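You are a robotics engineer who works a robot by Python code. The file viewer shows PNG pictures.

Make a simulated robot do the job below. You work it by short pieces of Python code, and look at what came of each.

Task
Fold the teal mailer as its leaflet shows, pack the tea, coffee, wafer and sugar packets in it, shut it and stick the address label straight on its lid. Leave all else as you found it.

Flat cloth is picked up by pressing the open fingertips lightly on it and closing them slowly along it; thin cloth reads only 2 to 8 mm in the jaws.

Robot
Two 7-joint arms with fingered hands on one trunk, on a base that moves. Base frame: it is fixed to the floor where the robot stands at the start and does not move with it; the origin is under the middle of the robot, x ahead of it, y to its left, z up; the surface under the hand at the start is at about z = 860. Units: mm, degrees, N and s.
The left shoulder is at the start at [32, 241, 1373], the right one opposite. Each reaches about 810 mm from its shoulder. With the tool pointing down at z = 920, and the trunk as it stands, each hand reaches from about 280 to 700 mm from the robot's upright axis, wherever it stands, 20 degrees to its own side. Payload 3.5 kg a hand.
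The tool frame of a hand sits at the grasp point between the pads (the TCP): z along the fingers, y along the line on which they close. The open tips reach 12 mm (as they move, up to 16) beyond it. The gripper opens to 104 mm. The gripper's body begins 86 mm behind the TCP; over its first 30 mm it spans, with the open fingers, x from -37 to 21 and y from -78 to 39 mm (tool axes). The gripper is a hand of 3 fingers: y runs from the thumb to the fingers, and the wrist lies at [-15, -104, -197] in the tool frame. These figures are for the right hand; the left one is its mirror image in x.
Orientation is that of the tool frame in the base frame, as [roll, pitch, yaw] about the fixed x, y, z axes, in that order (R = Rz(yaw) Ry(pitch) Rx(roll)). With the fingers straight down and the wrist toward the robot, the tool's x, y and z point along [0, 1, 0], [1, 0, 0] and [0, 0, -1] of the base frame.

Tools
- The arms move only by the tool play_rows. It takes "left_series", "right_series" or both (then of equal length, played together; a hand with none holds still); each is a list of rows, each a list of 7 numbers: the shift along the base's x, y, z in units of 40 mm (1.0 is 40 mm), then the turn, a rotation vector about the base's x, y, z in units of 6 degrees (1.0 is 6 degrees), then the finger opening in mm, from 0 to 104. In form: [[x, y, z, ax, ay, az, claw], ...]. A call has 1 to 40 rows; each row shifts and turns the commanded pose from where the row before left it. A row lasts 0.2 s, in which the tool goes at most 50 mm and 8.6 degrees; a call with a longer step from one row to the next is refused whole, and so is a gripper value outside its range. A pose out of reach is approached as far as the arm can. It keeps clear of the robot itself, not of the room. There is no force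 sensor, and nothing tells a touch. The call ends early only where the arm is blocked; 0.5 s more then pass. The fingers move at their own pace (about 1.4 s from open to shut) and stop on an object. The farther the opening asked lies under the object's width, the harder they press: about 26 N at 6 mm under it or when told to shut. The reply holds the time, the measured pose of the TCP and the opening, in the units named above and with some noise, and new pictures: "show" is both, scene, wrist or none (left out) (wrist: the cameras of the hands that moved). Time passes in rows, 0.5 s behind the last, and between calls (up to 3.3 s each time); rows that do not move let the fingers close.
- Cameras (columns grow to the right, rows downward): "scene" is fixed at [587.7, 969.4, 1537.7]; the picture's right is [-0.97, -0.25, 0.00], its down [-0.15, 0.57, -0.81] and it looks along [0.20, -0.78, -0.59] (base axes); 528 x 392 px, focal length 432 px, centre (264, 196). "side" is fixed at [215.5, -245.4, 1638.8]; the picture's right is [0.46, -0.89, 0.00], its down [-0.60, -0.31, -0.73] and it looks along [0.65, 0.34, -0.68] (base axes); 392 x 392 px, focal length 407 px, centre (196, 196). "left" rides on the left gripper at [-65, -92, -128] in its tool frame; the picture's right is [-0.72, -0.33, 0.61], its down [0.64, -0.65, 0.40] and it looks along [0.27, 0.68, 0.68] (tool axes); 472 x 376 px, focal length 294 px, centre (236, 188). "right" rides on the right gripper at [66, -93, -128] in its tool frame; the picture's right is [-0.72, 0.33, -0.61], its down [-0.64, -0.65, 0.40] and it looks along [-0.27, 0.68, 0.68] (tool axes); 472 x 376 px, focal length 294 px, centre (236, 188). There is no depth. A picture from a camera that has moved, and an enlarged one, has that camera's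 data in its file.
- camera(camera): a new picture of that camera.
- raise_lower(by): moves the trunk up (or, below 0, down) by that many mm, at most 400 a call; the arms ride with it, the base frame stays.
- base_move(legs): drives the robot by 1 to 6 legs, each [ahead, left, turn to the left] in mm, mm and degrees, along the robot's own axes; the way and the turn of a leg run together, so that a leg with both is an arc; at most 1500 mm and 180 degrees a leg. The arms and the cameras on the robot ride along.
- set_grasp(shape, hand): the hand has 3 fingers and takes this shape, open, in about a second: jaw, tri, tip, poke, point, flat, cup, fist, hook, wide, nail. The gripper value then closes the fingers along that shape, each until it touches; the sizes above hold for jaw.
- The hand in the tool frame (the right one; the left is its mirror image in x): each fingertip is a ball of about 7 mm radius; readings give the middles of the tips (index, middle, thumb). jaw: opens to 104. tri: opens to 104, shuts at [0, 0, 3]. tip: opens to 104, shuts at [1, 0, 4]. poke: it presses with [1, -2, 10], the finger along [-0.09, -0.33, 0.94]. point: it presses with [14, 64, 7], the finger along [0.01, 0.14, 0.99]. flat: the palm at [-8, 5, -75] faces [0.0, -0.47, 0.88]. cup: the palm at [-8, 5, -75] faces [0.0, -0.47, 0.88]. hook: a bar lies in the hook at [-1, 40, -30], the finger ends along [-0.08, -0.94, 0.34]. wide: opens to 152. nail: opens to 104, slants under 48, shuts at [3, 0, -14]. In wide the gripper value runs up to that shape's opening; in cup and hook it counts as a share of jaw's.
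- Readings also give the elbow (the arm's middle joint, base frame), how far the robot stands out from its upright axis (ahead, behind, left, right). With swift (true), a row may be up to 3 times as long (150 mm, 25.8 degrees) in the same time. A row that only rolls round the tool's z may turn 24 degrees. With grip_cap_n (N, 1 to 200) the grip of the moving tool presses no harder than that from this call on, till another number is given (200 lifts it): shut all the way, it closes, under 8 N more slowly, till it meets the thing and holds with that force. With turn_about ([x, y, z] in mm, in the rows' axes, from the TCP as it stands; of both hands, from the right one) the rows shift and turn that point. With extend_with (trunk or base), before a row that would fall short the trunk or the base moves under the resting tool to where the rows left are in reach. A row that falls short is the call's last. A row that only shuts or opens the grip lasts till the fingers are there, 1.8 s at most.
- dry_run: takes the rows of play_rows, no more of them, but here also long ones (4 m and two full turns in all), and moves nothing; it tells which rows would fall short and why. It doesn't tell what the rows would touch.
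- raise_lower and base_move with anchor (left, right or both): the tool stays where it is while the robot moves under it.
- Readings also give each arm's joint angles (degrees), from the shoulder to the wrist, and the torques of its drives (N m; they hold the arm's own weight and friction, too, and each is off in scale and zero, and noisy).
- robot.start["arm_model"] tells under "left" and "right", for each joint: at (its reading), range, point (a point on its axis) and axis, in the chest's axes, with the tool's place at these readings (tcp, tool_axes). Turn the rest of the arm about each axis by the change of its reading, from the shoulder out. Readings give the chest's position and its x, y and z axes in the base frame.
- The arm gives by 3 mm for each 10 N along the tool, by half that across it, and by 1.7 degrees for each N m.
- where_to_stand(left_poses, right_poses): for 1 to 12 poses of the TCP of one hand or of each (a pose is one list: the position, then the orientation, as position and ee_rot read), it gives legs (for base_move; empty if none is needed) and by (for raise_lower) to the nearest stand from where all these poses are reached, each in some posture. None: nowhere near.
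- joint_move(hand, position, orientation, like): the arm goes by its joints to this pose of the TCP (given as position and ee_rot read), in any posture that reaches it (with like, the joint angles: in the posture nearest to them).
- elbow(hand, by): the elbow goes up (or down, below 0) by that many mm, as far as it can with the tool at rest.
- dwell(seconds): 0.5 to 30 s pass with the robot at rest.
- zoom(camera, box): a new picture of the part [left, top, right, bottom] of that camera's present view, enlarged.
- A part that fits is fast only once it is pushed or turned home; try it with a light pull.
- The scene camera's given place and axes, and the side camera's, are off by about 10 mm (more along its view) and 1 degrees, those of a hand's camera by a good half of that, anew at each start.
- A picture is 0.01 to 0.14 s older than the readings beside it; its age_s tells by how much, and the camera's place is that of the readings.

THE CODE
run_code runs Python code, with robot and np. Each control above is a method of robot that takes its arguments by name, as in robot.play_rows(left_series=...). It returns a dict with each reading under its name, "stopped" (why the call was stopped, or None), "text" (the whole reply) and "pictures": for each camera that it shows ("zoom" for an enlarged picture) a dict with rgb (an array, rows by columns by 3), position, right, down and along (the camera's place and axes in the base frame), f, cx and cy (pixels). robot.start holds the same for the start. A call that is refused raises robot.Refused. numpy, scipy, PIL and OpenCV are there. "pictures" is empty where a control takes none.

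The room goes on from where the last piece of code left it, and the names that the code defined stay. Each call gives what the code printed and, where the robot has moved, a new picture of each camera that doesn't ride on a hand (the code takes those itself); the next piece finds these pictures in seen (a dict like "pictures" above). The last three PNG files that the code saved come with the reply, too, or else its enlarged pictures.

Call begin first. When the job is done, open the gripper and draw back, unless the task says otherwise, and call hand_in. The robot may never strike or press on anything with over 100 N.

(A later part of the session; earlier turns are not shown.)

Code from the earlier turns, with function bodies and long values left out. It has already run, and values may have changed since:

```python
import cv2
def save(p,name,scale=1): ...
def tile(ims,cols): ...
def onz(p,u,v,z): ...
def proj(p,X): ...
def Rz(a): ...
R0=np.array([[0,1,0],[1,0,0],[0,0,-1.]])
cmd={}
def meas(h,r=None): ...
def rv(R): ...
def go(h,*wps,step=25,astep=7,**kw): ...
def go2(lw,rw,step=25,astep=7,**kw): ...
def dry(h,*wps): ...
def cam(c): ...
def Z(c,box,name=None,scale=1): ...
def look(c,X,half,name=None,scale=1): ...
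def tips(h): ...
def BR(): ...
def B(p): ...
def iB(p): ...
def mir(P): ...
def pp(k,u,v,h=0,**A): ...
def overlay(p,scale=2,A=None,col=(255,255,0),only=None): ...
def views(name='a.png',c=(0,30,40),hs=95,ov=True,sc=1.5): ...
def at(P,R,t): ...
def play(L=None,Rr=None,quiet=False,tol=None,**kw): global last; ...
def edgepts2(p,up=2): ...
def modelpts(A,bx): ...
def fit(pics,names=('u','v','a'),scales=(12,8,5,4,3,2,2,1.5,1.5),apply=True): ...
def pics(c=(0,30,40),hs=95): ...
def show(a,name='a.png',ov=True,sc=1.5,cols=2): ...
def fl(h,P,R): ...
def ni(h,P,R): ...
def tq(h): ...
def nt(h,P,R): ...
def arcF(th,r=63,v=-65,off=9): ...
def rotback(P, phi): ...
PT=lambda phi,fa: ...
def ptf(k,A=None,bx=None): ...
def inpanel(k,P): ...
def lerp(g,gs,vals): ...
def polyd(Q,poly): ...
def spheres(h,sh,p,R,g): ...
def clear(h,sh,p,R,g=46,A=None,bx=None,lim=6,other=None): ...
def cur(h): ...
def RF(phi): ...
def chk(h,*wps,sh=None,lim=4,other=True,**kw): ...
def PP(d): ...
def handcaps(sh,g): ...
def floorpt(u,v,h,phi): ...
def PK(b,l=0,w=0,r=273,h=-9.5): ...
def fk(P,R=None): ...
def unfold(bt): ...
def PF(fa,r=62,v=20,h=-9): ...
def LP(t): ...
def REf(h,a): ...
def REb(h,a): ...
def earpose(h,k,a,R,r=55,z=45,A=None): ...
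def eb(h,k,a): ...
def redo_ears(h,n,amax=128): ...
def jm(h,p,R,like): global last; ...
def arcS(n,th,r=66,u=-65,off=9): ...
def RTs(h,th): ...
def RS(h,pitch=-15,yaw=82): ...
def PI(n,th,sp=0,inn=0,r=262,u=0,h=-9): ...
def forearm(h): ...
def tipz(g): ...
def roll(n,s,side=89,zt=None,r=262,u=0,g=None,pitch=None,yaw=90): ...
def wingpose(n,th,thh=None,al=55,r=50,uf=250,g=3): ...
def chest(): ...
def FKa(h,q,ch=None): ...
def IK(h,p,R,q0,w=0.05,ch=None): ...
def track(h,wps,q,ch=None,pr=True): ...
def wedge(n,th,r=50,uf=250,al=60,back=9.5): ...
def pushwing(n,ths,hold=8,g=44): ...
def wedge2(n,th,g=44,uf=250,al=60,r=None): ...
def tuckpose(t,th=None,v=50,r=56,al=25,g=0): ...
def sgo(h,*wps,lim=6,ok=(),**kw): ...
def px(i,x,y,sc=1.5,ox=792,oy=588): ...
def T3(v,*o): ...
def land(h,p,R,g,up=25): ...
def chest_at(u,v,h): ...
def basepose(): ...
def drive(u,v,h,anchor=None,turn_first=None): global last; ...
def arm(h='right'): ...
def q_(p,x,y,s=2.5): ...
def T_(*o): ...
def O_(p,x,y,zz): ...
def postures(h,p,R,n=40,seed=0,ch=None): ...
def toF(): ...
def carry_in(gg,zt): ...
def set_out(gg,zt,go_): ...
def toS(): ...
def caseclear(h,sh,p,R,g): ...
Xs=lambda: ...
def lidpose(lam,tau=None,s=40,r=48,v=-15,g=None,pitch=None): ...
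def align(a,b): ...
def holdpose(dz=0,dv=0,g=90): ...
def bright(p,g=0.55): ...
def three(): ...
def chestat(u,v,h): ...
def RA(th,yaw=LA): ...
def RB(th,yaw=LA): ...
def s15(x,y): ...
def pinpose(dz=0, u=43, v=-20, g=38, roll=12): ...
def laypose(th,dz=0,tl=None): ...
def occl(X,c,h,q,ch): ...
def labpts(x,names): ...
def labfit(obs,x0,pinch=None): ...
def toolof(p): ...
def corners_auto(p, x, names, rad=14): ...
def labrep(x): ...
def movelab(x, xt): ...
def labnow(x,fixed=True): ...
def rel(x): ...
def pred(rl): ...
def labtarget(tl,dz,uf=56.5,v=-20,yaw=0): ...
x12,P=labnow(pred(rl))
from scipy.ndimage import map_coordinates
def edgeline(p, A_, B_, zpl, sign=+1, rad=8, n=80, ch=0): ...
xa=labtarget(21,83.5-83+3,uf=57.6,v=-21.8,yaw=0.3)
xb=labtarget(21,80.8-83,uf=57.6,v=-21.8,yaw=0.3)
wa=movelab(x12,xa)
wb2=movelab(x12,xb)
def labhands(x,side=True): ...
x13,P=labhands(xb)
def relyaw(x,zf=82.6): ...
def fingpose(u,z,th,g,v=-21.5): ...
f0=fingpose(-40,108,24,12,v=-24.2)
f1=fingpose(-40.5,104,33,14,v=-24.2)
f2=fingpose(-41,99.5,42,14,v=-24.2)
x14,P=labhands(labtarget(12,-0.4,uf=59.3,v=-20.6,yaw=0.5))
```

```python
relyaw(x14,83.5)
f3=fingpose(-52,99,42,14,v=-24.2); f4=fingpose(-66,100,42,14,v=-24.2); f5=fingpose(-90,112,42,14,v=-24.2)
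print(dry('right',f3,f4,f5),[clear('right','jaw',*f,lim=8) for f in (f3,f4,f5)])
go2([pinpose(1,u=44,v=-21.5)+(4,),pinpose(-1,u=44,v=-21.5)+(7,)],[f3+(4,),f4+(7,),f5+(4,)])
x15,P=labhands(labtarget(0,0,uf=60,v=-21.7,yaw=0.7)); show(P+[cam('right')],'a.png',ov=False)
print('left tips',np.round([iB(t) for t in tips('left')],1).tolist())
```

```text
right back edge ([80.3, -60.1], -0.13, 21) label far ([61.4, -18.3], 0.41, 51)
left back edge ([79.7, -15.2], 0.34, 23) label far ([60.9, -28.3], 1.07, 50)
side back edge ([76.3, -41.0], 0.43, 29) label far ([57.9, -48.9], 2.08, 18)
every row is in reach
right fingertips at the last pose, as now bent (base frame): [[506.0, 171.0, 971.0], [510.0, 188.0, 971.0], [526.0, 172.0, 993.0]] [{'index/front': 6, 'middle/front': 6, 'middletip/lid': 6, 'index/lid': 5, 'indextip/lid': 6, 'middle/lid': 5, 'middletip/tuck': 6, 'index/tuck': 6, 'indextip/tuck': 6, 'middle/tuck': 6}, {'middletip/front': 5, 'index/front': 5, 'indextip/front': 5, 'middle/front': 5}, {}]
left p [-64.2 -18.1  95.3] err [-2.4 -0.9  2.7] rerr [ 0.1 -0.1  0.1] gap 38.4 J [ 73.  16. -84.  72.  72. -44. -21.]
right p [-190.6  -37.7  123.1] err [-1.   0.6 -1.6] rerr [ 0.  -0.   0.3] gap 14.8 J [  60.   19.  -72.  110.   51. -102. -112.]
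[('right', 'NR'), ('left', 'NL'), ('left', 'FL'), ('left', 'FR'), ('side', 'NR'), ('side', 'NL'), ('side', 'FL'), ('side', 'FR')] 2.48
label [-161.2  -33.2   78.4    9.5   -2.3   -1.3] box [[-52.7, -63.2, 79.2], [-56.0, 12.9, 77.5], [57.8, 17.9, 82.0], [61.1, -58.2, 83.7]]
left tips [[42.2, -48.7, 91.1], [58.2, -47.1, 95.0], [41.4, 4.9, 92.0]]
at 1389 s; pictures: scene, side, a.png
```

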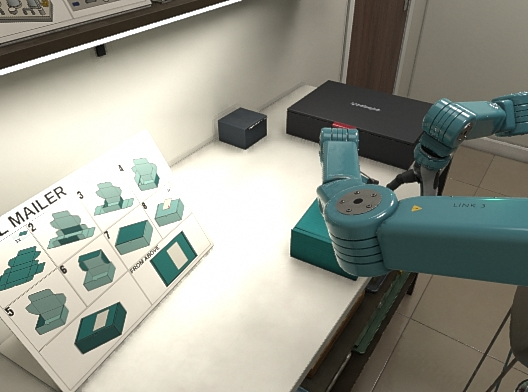

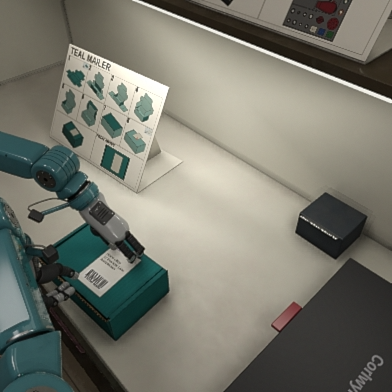

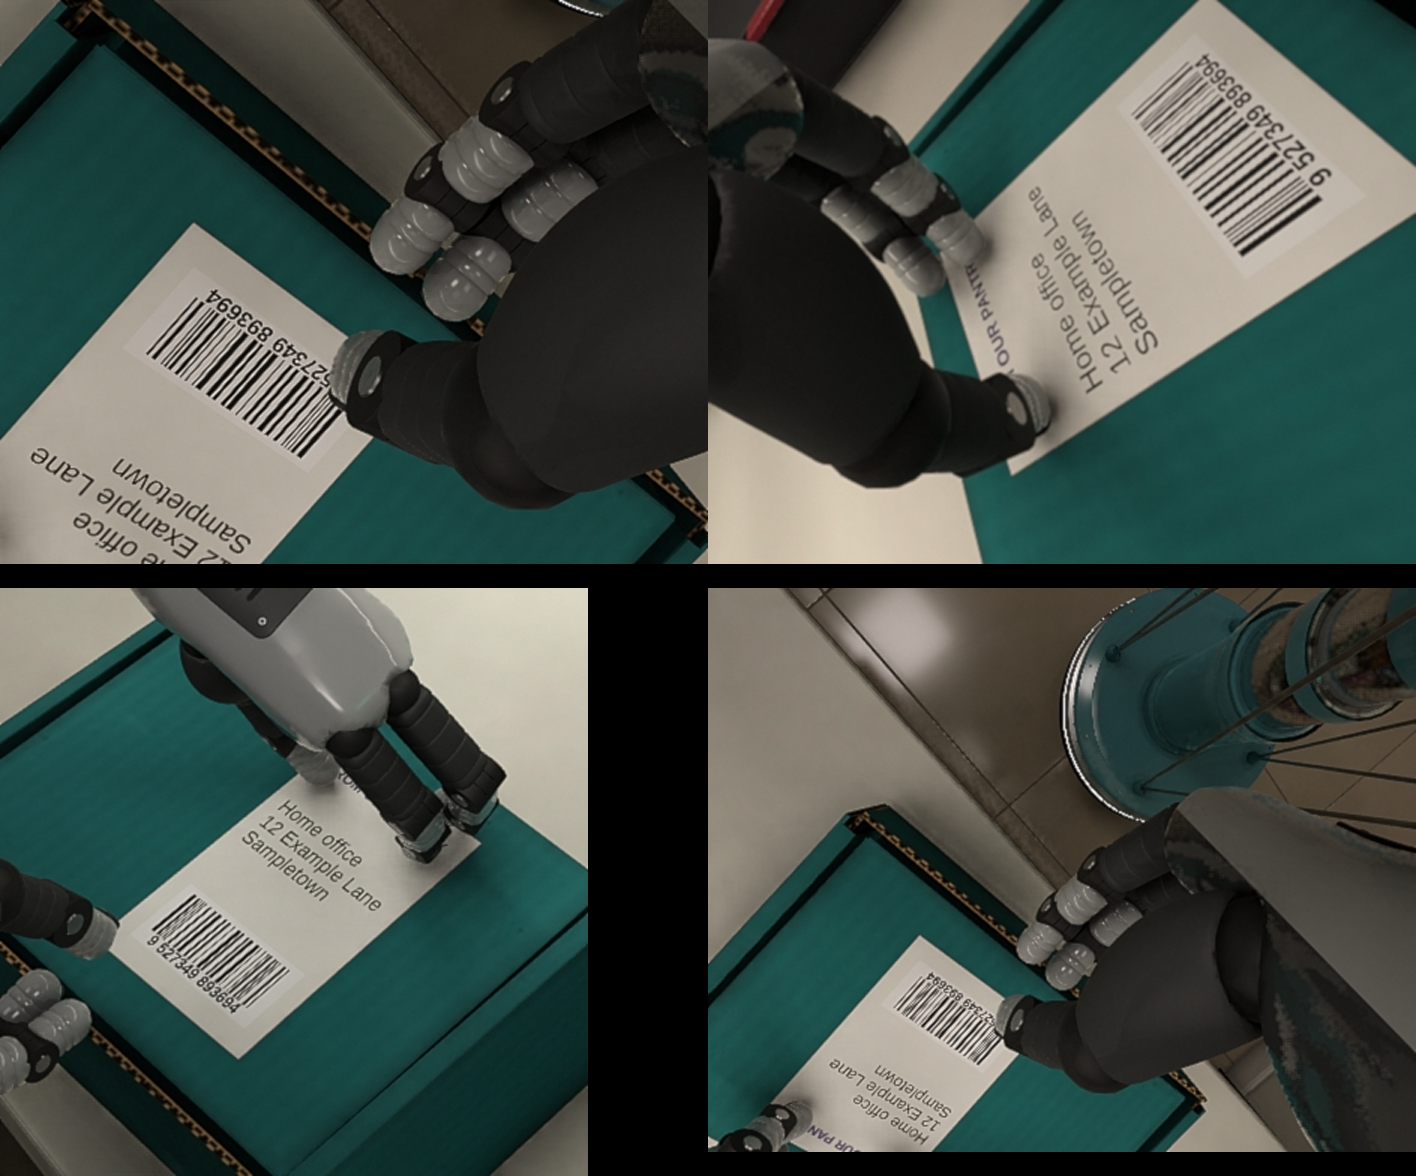

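```python
def lidz(u): return 82.8+(u-60)*0.028
def rect(p,s=3.2):
    vv,uu=np.meshgrid(np.arange(128,-128,-1/s),np.arange(92,-92,-1/s))
    Xb=np.stack([uu,vv,lidz(uu)],-1).reshape(-1,3); X=Xb@BR().T+B([0,0,0]); uv=proj(p,X).reshape(uu.shape+(2,)).astype(np.float32)
    im=cv2.remap(p['rgb'],uv[...,0],uv[...,1],cv2.INTER_CUBIC); return (255*(im/255.)**0.7).astype(np.uint8)
def onlid(p,u,v):
    z=81.
    for i in range(3): X=onz(p,u,v,z); z=lidz(iB(X)[0])
    return X
def edge2(p,a_,b_,rad=3,ch=0,n=90,sg=0):
    # edge near the lid-plane segment a_-b_ (box u,v), searched +-rad mm
    g=cv2.GaussianBlur(p['rgb'][...,ch].astype(np.float32),(0,0),0.6); a_=np.array(a_,float); b_=np.array(b_,float); d=(b_-a_)/np.linalg.norm(b_-a_); nn=np.array([-d[1],d[0]]); P=[]
    s=np.arange(-rad,rad+.01,0.05)
    for t in np.linspace(0,1,n):
        q=a_+t*(b_-a_)+s[:,None]*nn; X=np.c_[q,lidz(q[:,0])]@BR().T+B([0,0,0])
        if ((X-p['position'])@p['along']).min()<30: continue
        uv=proj(p,X)
        if uv.min()<1 or uv[:,0].max()>g.shape[1]-2 or uv[:,1].max()>g.shape[0]-2: continue
        from scipy.ndimage import gaussian_filter1d
        dv=gaussian_filter1d(map_coordinates(g,[uv[:,1],uv[:,0]],order=1),8,order=1); dv=np.abs(dv) if sg==0 else sg*dv; k=dv.argmax()
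        if dv[k]>0.15 and 0<k<len(s)-1: P.append(q[k])
    P=np.array(P)
    if len(P)<12: return None
    best=None; rng=np.random.default_rng(0)
    for it in range(400):
        u_,v_=P[rng.choice(len(P),2,replace=False)]; e=v_-u_
        if np.linalg.norm(e)<10: continue
        e/=np.linalg.norm(e); m=np.abs((P-u_)@[-e[1],e[0]])<0.25
        if best is None or m.sum()>best.sum(): best=m
    Q=P[best]; c=Q.mean(0); e=np.linalg.svd(Q-c)[2][0]
    return c.round(1).tolist(),round(float((np.degrees(np.arctan2(e[1],e[0]))+45)%90-45),2),int(best.sum())
def straight(ps):
    for p in ps:
        print(p['name'])
        for nm,a_,b_,ch,rad,sg in [('lab right',(-50,-61),(55,-59),0,6,1),('lab left',(-50,15),(55,17),0,6,-1),('lab near',(-54,-55),(-54,10),0,6,-1),('lab far',(60,-55),(60,10),0,6,1),('lid back',(78,-100),(78,100),0,6,-1),('lid right',(-65,-108),(70,-108),1,5,1),('lid left',(-65,105),(70,105),1,5,-1),('lid front',(-72,-100),(-72,100),1,5,-1)]:
            print('  ',nm,edge2(p,a_,b_,rad,ch,sg=sg))
ps=[cam('right'),cam('left'),look('side',B([0,0,70]),62)]
straight(ps); save(tile([rect(p,2.6) for p in ps],2),'a.png')
```

```text
right
   lab right ([0.2, -63.2], 1.42, 86)
   lab left ([-6.3, 13.4], 1.4, 51)
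   lab near ([-52.3, -32.3], 1.55, 62)
   lab far ([62.9, -43.3], 4.49, 5)
   lid back None
   lid right ([-21.8, -109.4], 0.0, 58)
   lid left ([-49.8, 106.5], -0.54, 21)
   lid front ([-71.4, -30.5], -0.03, 51)
left
   lab right ([-4.0, -60.7], 1.23, 79)
   lab left ([4.9, 16.5], 1.59, 86)
   lab near ([-55.3, -26.5], 1.64, 79)
   lab far ([59.9, -30.9], 1.76, 59)
   lid back ([76.3, -18.7], 0.22, 21)
   lid right ([-4.3, -105.3], -0.2, 81)
   lid left None
   lid front ([-73.6, -51.0], 0.42, 26)
side
   lab right ([2.5, -61.3], 1.7, 90)
   lab left ([-5.7, 15.1], 1.69, 72)
   lab near ([-56.7, -24.0], 1.62, 86)
   lab far ([62.1, -23.4], -10.25, 23)
   lid back ([75.8, -58.8], 0.33, 27)
   lid right ([2.5, -108.1], -0.25, 90)
   lid left ([4.8, 107.8], 0.38, 61)
   lid front ([-75.8, -20.3], 0.25, 62)
at 1389 s; pictures: a.png
```

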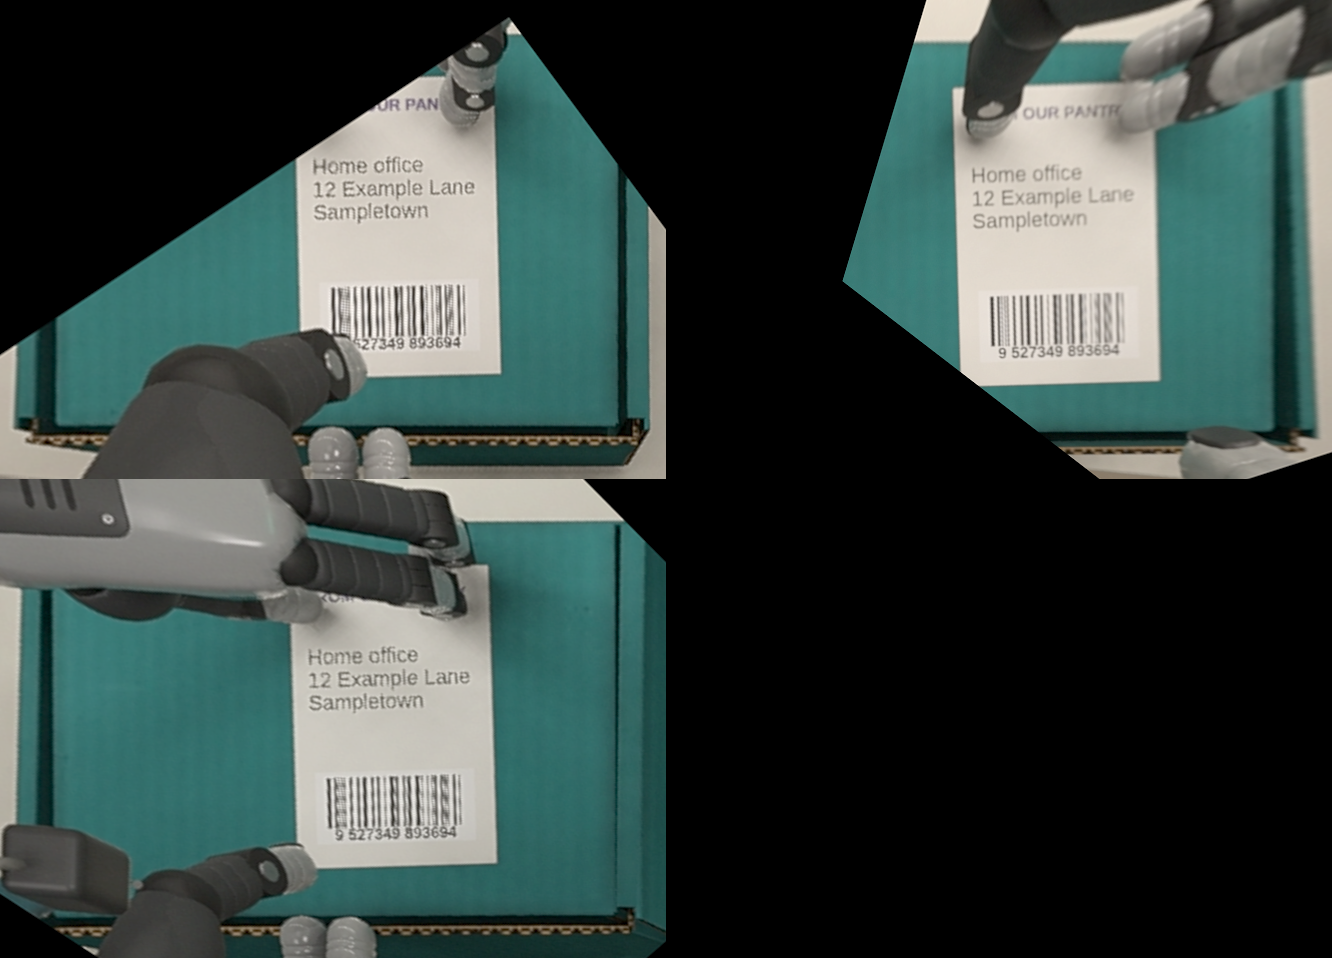

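```python
p,R,g=cmd['left']; c=B([44,-21.5,89]); D=Rz(-2.0)
go('left',(c+D@(p-c),D@R,g,5),(c+D@(p-c),D@R,g,2))
ps=[cam('right'),cam('left'),look('side',B([0,0,70]),62)]
straight(ps); save(tile([rect(p,2.6) for p in ps],2),'a.png')
```

```text
left p [-61.9 -17.2  95.6] err [-0.2  0.   3. ] rerr [0.3 0.1 0.1] gap 38.4 J [ 73.  16. -83.  71.  75. -44. -25.]
right
   lab right ([1.4, -63.5], 1.47, 88)
   lab left ([-4.5, 13.3], 1.55, 52)
   lab near ([-51.4, -31.5], 1.45, 64)
   lab far ([64.1, -41.9], 0.12, 10)
   lid back None
   lid right ([-21.0, -109.8], 0.0, 59)
   lid left ([-49.1, 106.7], -0.35, 22)
   lid front ([-70.6, -31.2], -0.02, 41)
left
   lab right ([-4.0, -60.8], 1.26, 79)
   lab left ([4.8, 16.6], 1.58, 86)
   lab near ([-55.7, -25.8], 1.65, 81)
   lab far ([59.6, -32.8], 1.89, 60)
   lid back ([76.0, -18.6], 0.37, 24)
   lid right ([-6.4, -105.5], -0.15, 78)
   lid left None
   lid front ([-73.9, -56.2], 0.45, 36)
side
   lab right ([2.5, -61.3], 1.69, 90)
   lab left ([-3.8, 15.2], 1.71, 75)
   lab near ([-56.7, -24.0], 1.65, 86)
   lab far ([61.0, -26.4], -10.29, 24)
   lid back ([76.0, -57.0], -0.04, 26)
   lid right ([3.2, -108.1], -0.24, 89)
   lid left ([5.5, 107.8], 0.38, 62)
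   lid front ([-75.8, -19.3], 0.24, 62)
at 1391 s; pictures: scene, side, a.png
```

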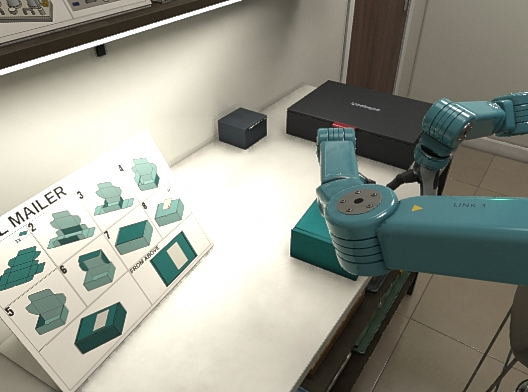

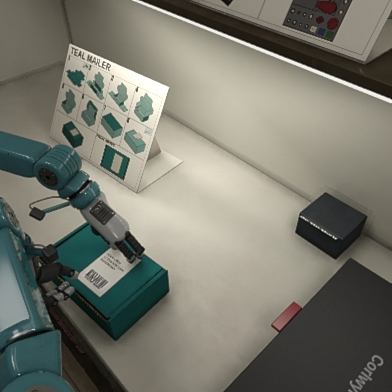

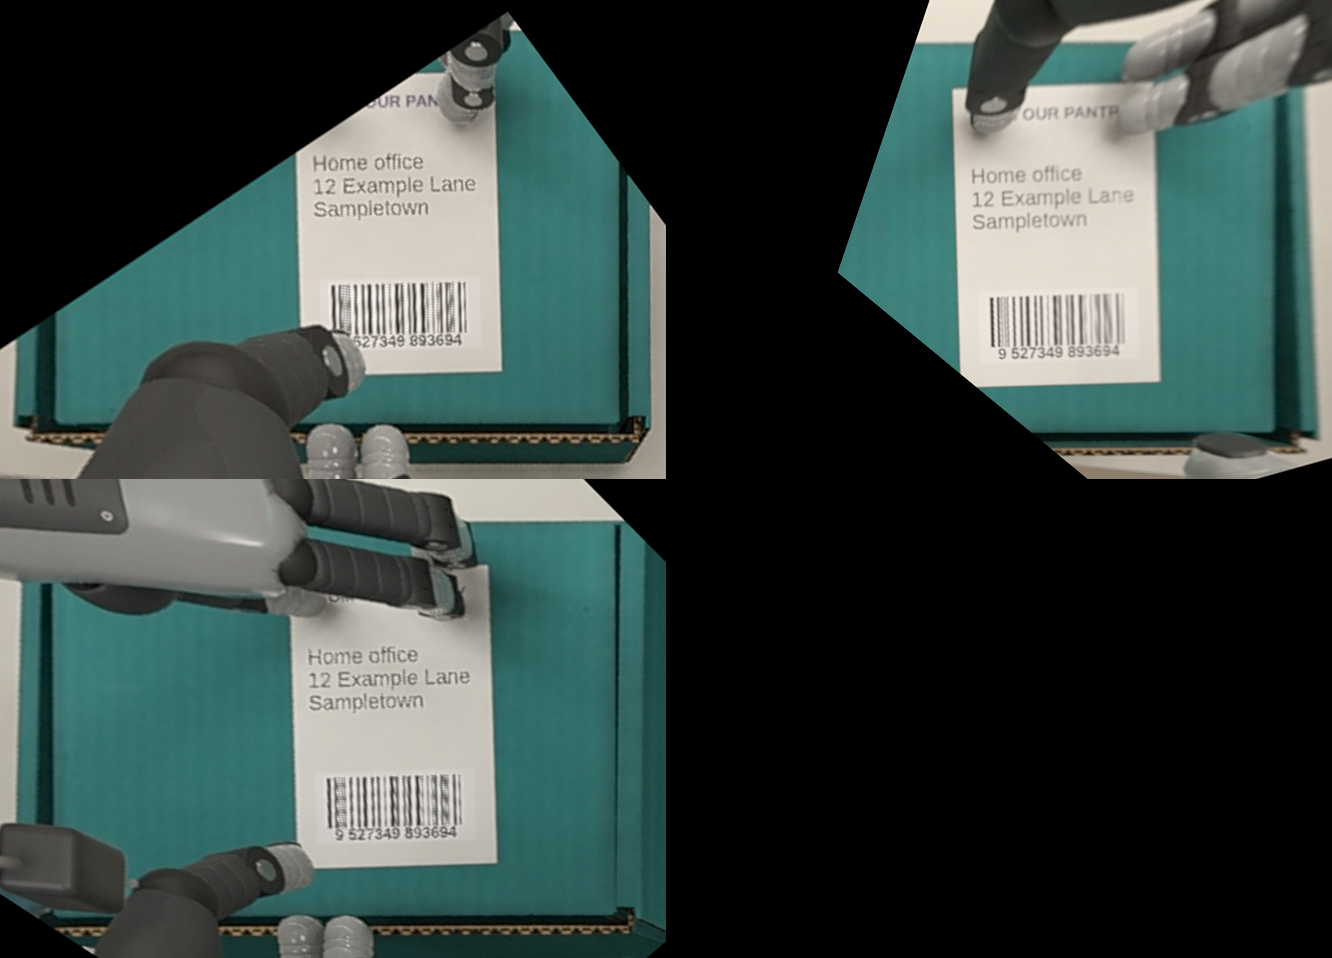

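```python
p,R,g=cmd['right']
wr=[(p+[-5,-30,40],R,30),(np.array([-150,-260,220.]),RB(30,-10),60)]
sgo('right',*wr,step=25,grip_cap_n=200)
def press(u,v=-22.5,g=38,d=4.5,roll=8):
    z0=lidz(u)+7.8-90
    ws=[pinpose(z0+8,u,v,g,roll)+(4,),pinpose(z0-d,u,v,g,roll)+(5,),pinpose(z0-d,u,v,g,roll)+(5,)]
    t=dry('left',*ws); assert t.startswith('every'),t
    go('left',*ws,quiet=True); print(u,'err',(meas('left')[0]-cmd['left'][0]).round(1),'tips',np.round([iB(t) for t in tips('left')],1).tolist())
    go('left',pinpose(z0+8,u,v,g,roll)+(3,),quiet=True)
go('left',pinpose(8,u=44,v=-21.5)+(3,),quiet=True)
for u in (46,16,-14): press(u)
ps=[cam('left'),look('side',B([0,0,70]),62)]
show(ps,'a.png',ov=False)
```

```text
right p [-149.9 -260.8  219.9] err [ 0.1 -0.8 -0.1] rerr [0.3 0.1 0. ] gap 59.0 J [  68.   54.  -63.  123.   59.  -94. -113.]
46 err [-0.5 -0.1  4.3] tips [[45.9, -49.1, 88.8], [61.8, -47.2, 91.4], [45.5, 4.5, 90.3]]
16 err [-0.7  0.1  5.5] tips [[15.8, -48.9, 89.3], [31.7, -46.9, 91.9], [14.9, 4.5, 90.6]]
-14 err [-0.7 -0.6  4.7] tips [[-14.3, -49.6, 87.6], [1.6, -47.6, 90.3], [-14.2, 3.0, 89.3]]
at 1407 s; pictures: scene, side, a.png
```

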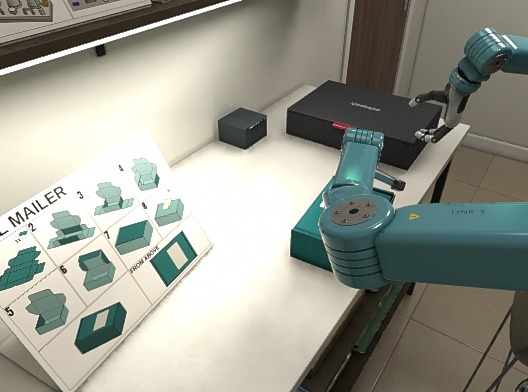

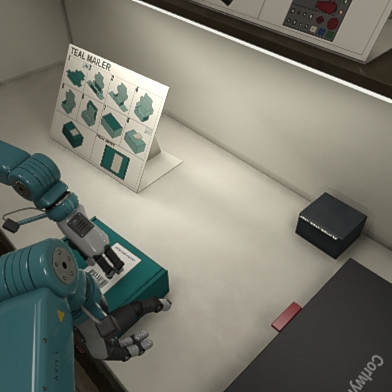

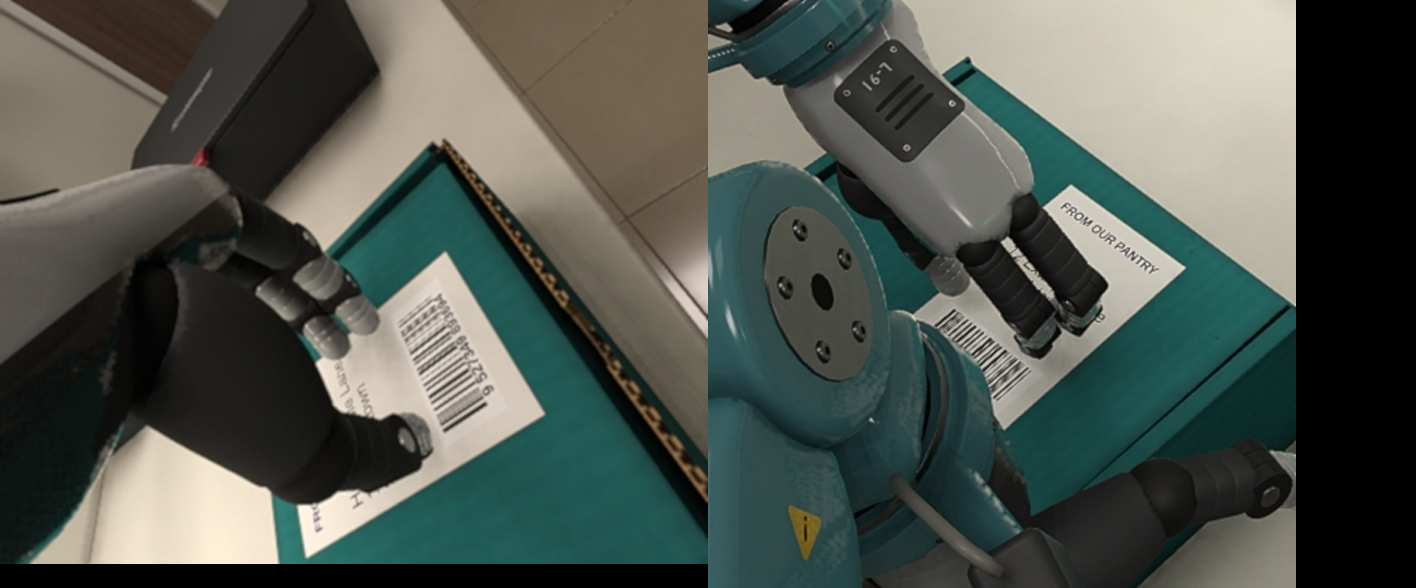

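```python
press(-42)
for u in (-40,0,40): press(u,g=8,roll=4)
ps=[cam('left'),look('side',B([0,0,70]),62)]; straight(ps)
z0=lidz(0)+7.8-90
go('left',pinpose(z0+8,2,-22.5,38,8)+(5,),pinpose(z0-2,2,-22.5,38,8)+(4,),quiet=True)
p,R,g=cmd['left']; c=B([2,-22.5,89]); D=Rz(-3.0); dv=BR()@np.array([0,5,0.])
go('left',(c+D@(p-c)+dv,D@R,g,6),(c+D@(p-c)+dv,D@R,g,2)); 
go('left',(cmd['left'][0]+[0,0,25],cmd['left'][1],g,4),quiet=True)
ps=[cam('left'),look('side',B([0,0,70]),62)]; straight(ps); save(tile([rect(p,2.6) for p in ps],2),'a.png')
```

```text
-42 err [ 0.2 -1.7  4.3] tips [[-41.6, -50.7, 86.4], [-25.7, -48.9, 89.1], [-42.9, 2.9, 87.2]]
-40 err [-0.2 -1.8  5.3] tips [[-40.7, -36.6, 87.5], [-24.0, -31.7, 88.3], [-40.1, -12.0, 88.2]]
0 err [-0.5 -0.5  5.1] tips [[-0.8, -35.2, 88.4], [15.9, -30.3, 89.3], [-1.1, -8.8, 89.4]]
40 err [ 1.5 -1.4  4.9] tips [[41.1, -36.4, 89.4], [57.8, -31.5, 90.2], [41.6, -11.9, 90.4]]
left
   lab right ([0.2, -61.7], 1.24, 86)
   lab left ([6.0, 15.8], 1.59, 84)
   lab near ([-56.0, -32.7], 1.64, 62)
   lab far ([59.2, -11.8], 1.45, 38)
   lid back ([76.4, 4.2], 0.18, 20)
   lid right ([2.5, -107.1], -0.19, 90)
   lid left None
   lid front ([-74.6, -70.8], 0.11, 27)
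side
   lab right ([3.7, -61.3], 1.81, 88)
   lab left ([2.6, 15.5], 1.89, 68)
   lab near ([-54.1, -28.0], -36.89, 21)
   lab far ([58.4, -26.9], 1.63, 57)
   lid back ([75.9, -58.4], 0.42, 34)
   lid right ([15.8, -108.2], -0.15, 72)
   lid left ([20.7, 107.8], 0.41, 52)
   lid front ([-71.9, -28.6], 0.16, 9)
left p [-102.1  -19.5   92.7] err [ 1.6 -1.1  2.3] rerr [0.3 0.1 0.2] gap 39.4 J [ 73.  19. -84.  80.  74. -47. -19.]
left
   lab right ([-0.4, -61.7], 1.46, 82)
   lab left ([2.5, 16.0], 1.63, 90)
   lab near ([-55.5, -22.5], 1.74, 90)
   lab far ([58.7, -46.4], 7.05, 21)
   lid back ([77.0, 7.9], 0.71, 11)
   lid right ([-23.8, -107.0], -0.02, 54)
   lid left None
   lid front ([-74.1, -34.8], 0.14, 59)
side
   lab right ([3.7, -61.3], 1.82, 88)
   lab left ([-7.1, 15.1], 1.87, 49)
   lab near ([-53.7, -27.7], -36.37, 20)
   lab far ([58.5, -30.2], 1.55, 69)
   lid back ([75.8, -22.1], 0.24, 70)
   lid right ([16.0, -108.2], -0.16, 72)
   lid left ([-4.3, 107.7], 0.49, 19)
   lid front ([-71.1, -30.0], 0.65, 14)
at 1428 s; pictures: scene, side, a.png
```

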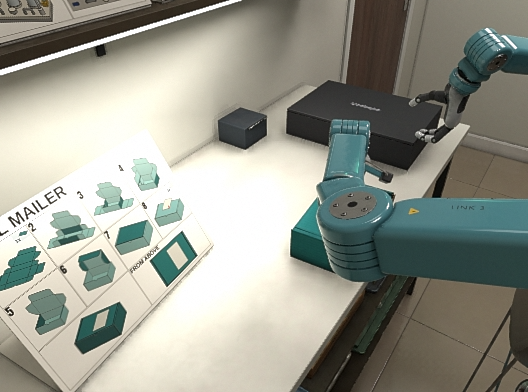

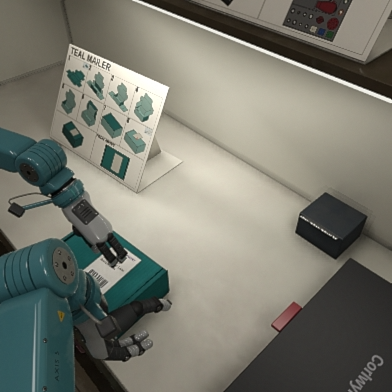

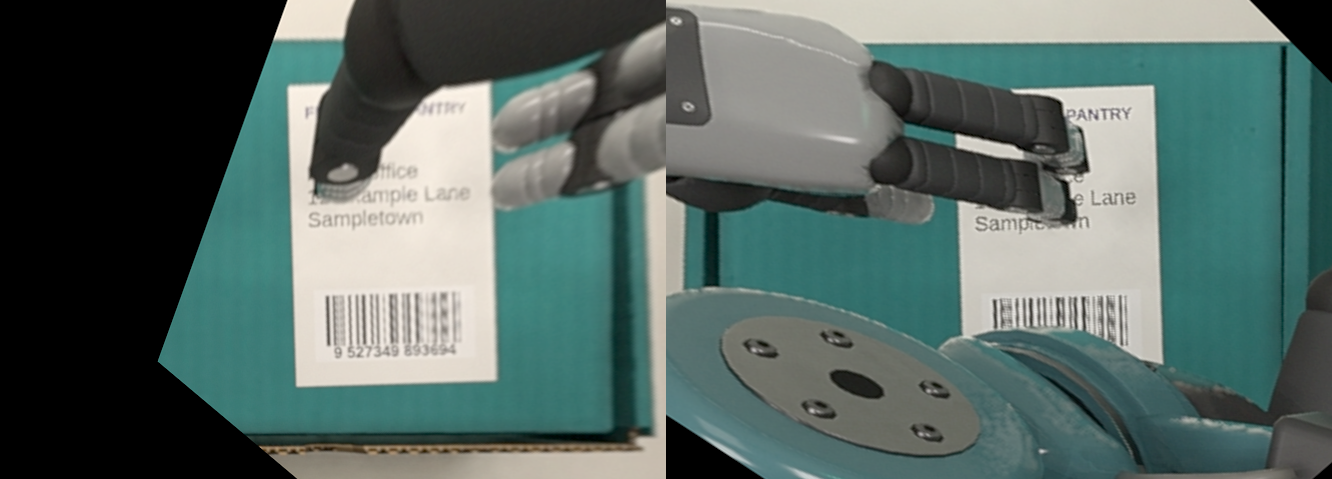

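```python
p,R,g=cmd['left']
sgo('left',(p+[0,20,60],R,70),(np.array([-200,300,260.]),Rz(-45)@R0,104),step=35)
sgo('right',(np.array([-190,-380,260.]),RB(30,-20),104),step=30)
drive(-790,35,-4)
robot.dwell(seconds=20)
ps=[look('scene',B([0,0,45]),62),look('side',B([0,0,50]),78)]
show(ps+[cam('left'),cam('right')],'a.png',ov=False)
straight([look('side',B([0,0,70]),62)])
S0=robot.start['pictures']; now={c:robot.camera(camera=c)['pictures'][c]['rgb'] for c in ('scene','side')}
save(tile([cv2.resize(x,None,fx=1.4,fy=1.4) for x in (S0['scene']['rgb'],S0['side']['rgb'],now['scene'],now['side'])],2),'b.png')
```

```text
left p [-199.5  299.6  263.6] err [ 0.5 -0.4  3.6] rerr [ 0.   0.  -0.2] gap 99.2 J [ 79.  83. -67. 126.  92. -61.   2.]
right p [-190.6 -378.7  257.7] err [-0.6  1.3 -2.3] rerr [-0.1  0.4 -0. ] gap 99.3 J [  68.   74.  -56.  125.   69.  -91. -118.]
base [-794.8   38.1   -4. ] stopped None L [-372.7  299.2  263.5] R [-361.2 -379.   259.4]
side
   lab right ([2.5, -61.3], 1.8, 90)
   lab left ([2.5, 15.5], 1.81, 90)
   lab near ([-56.8, -22.5], 1.7, 90)
   lab far ([58.2, -22.5], 1.68, 90)
   lid back ([75.7, -0.0], 0.25, 90)
   lid right ([2.5, -108.1], -0.22, 90)
   lid left ([2.5, 107.7], 0.28, 90)
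   lid front ([-75.8, -0.0], 0.21, 90)
at 1455 s; pictures: scene, side, a.png, b.png
```

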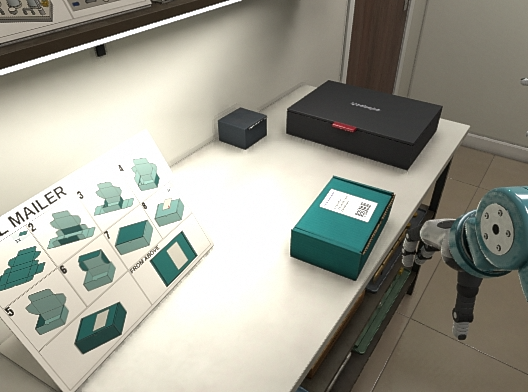

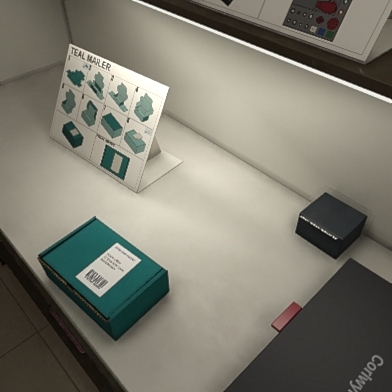

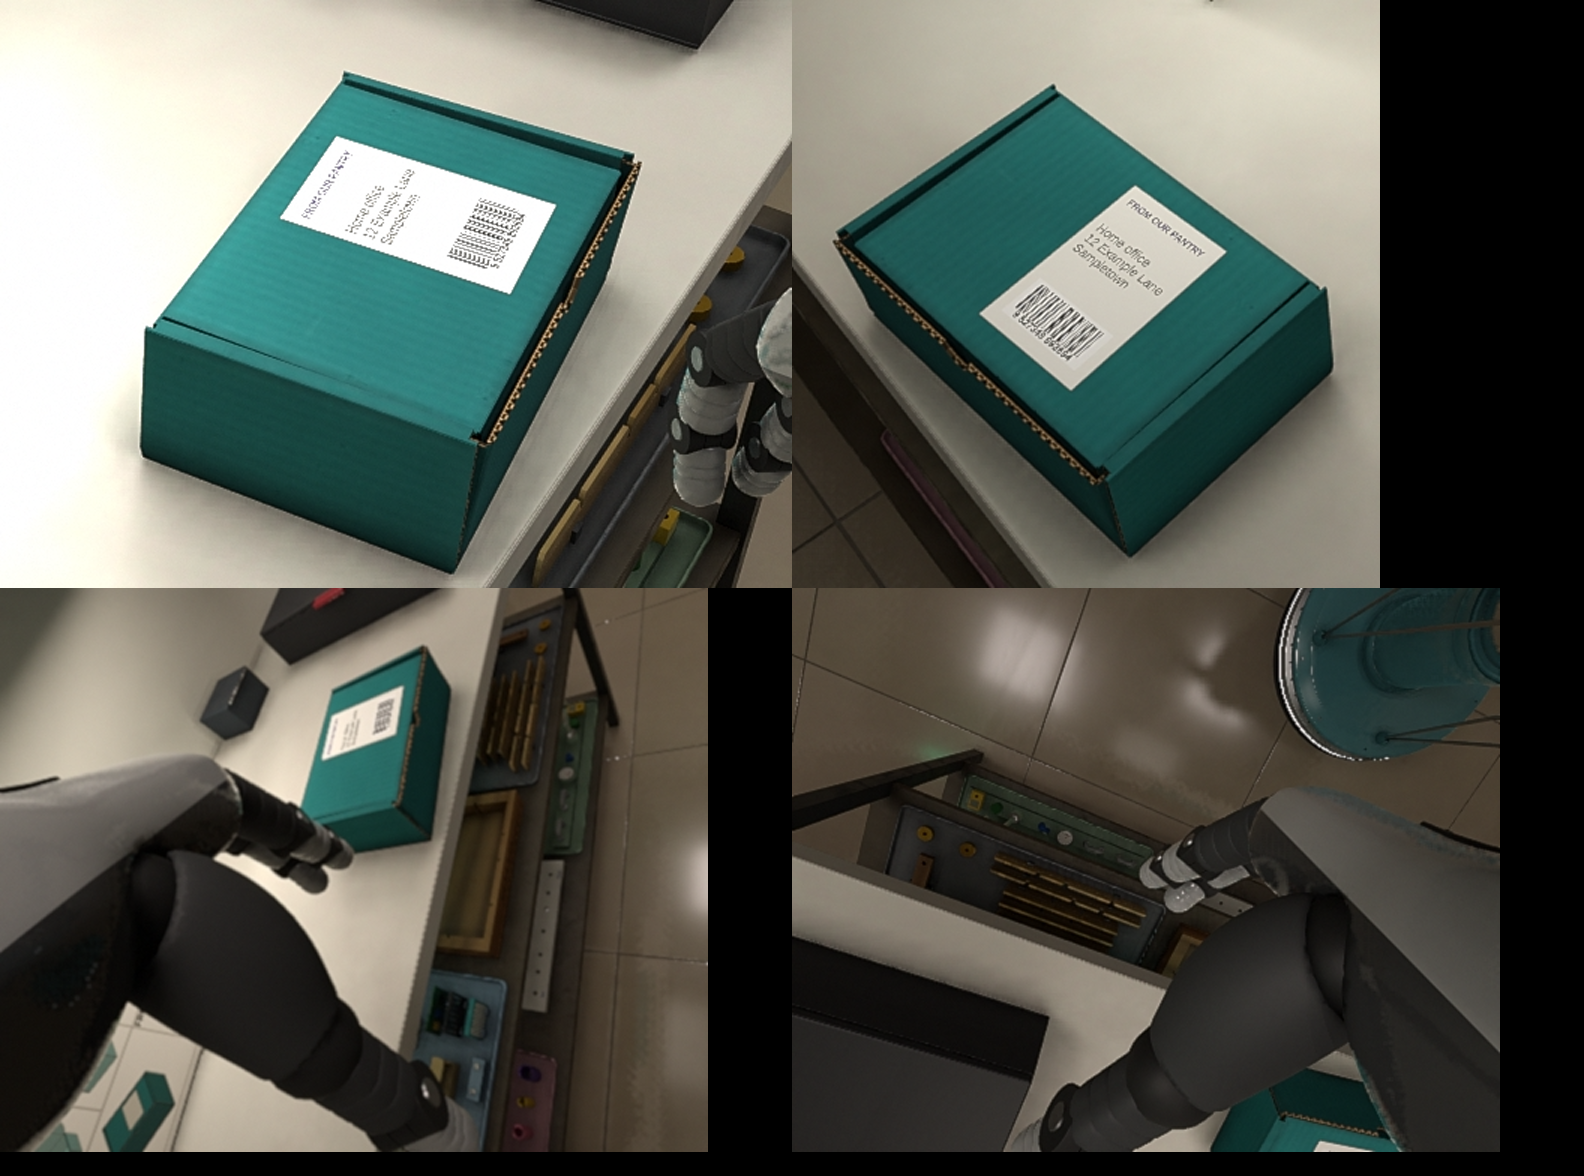

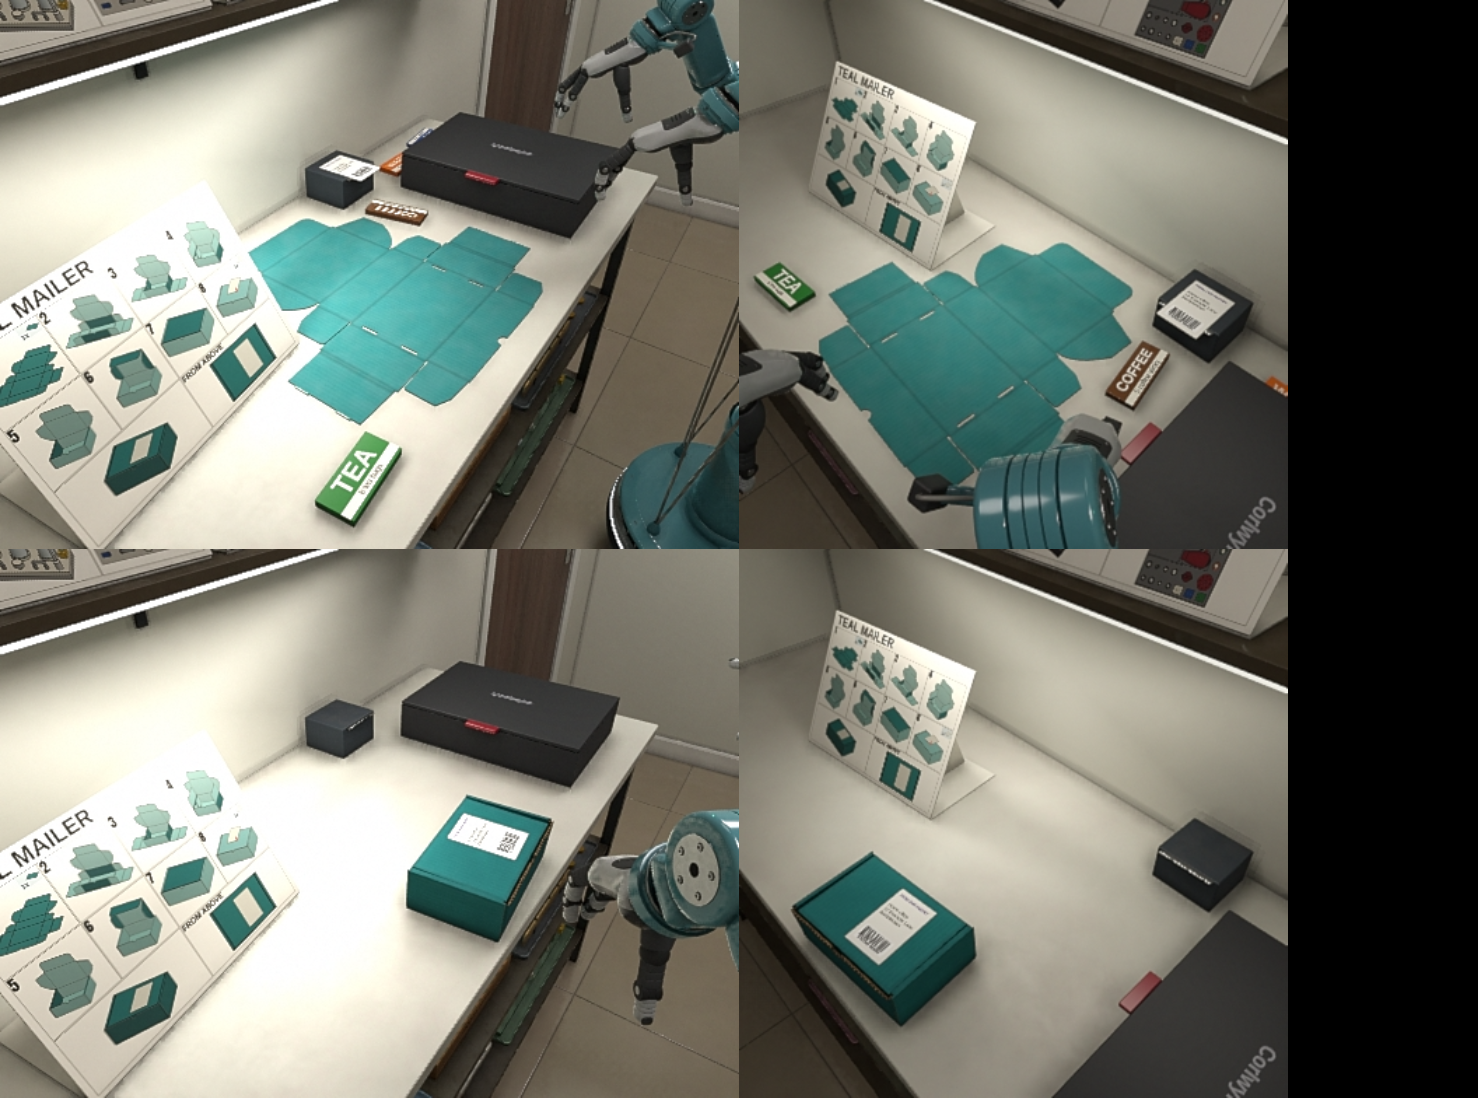

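Request:
hand_in()

```text
Handed in.
```

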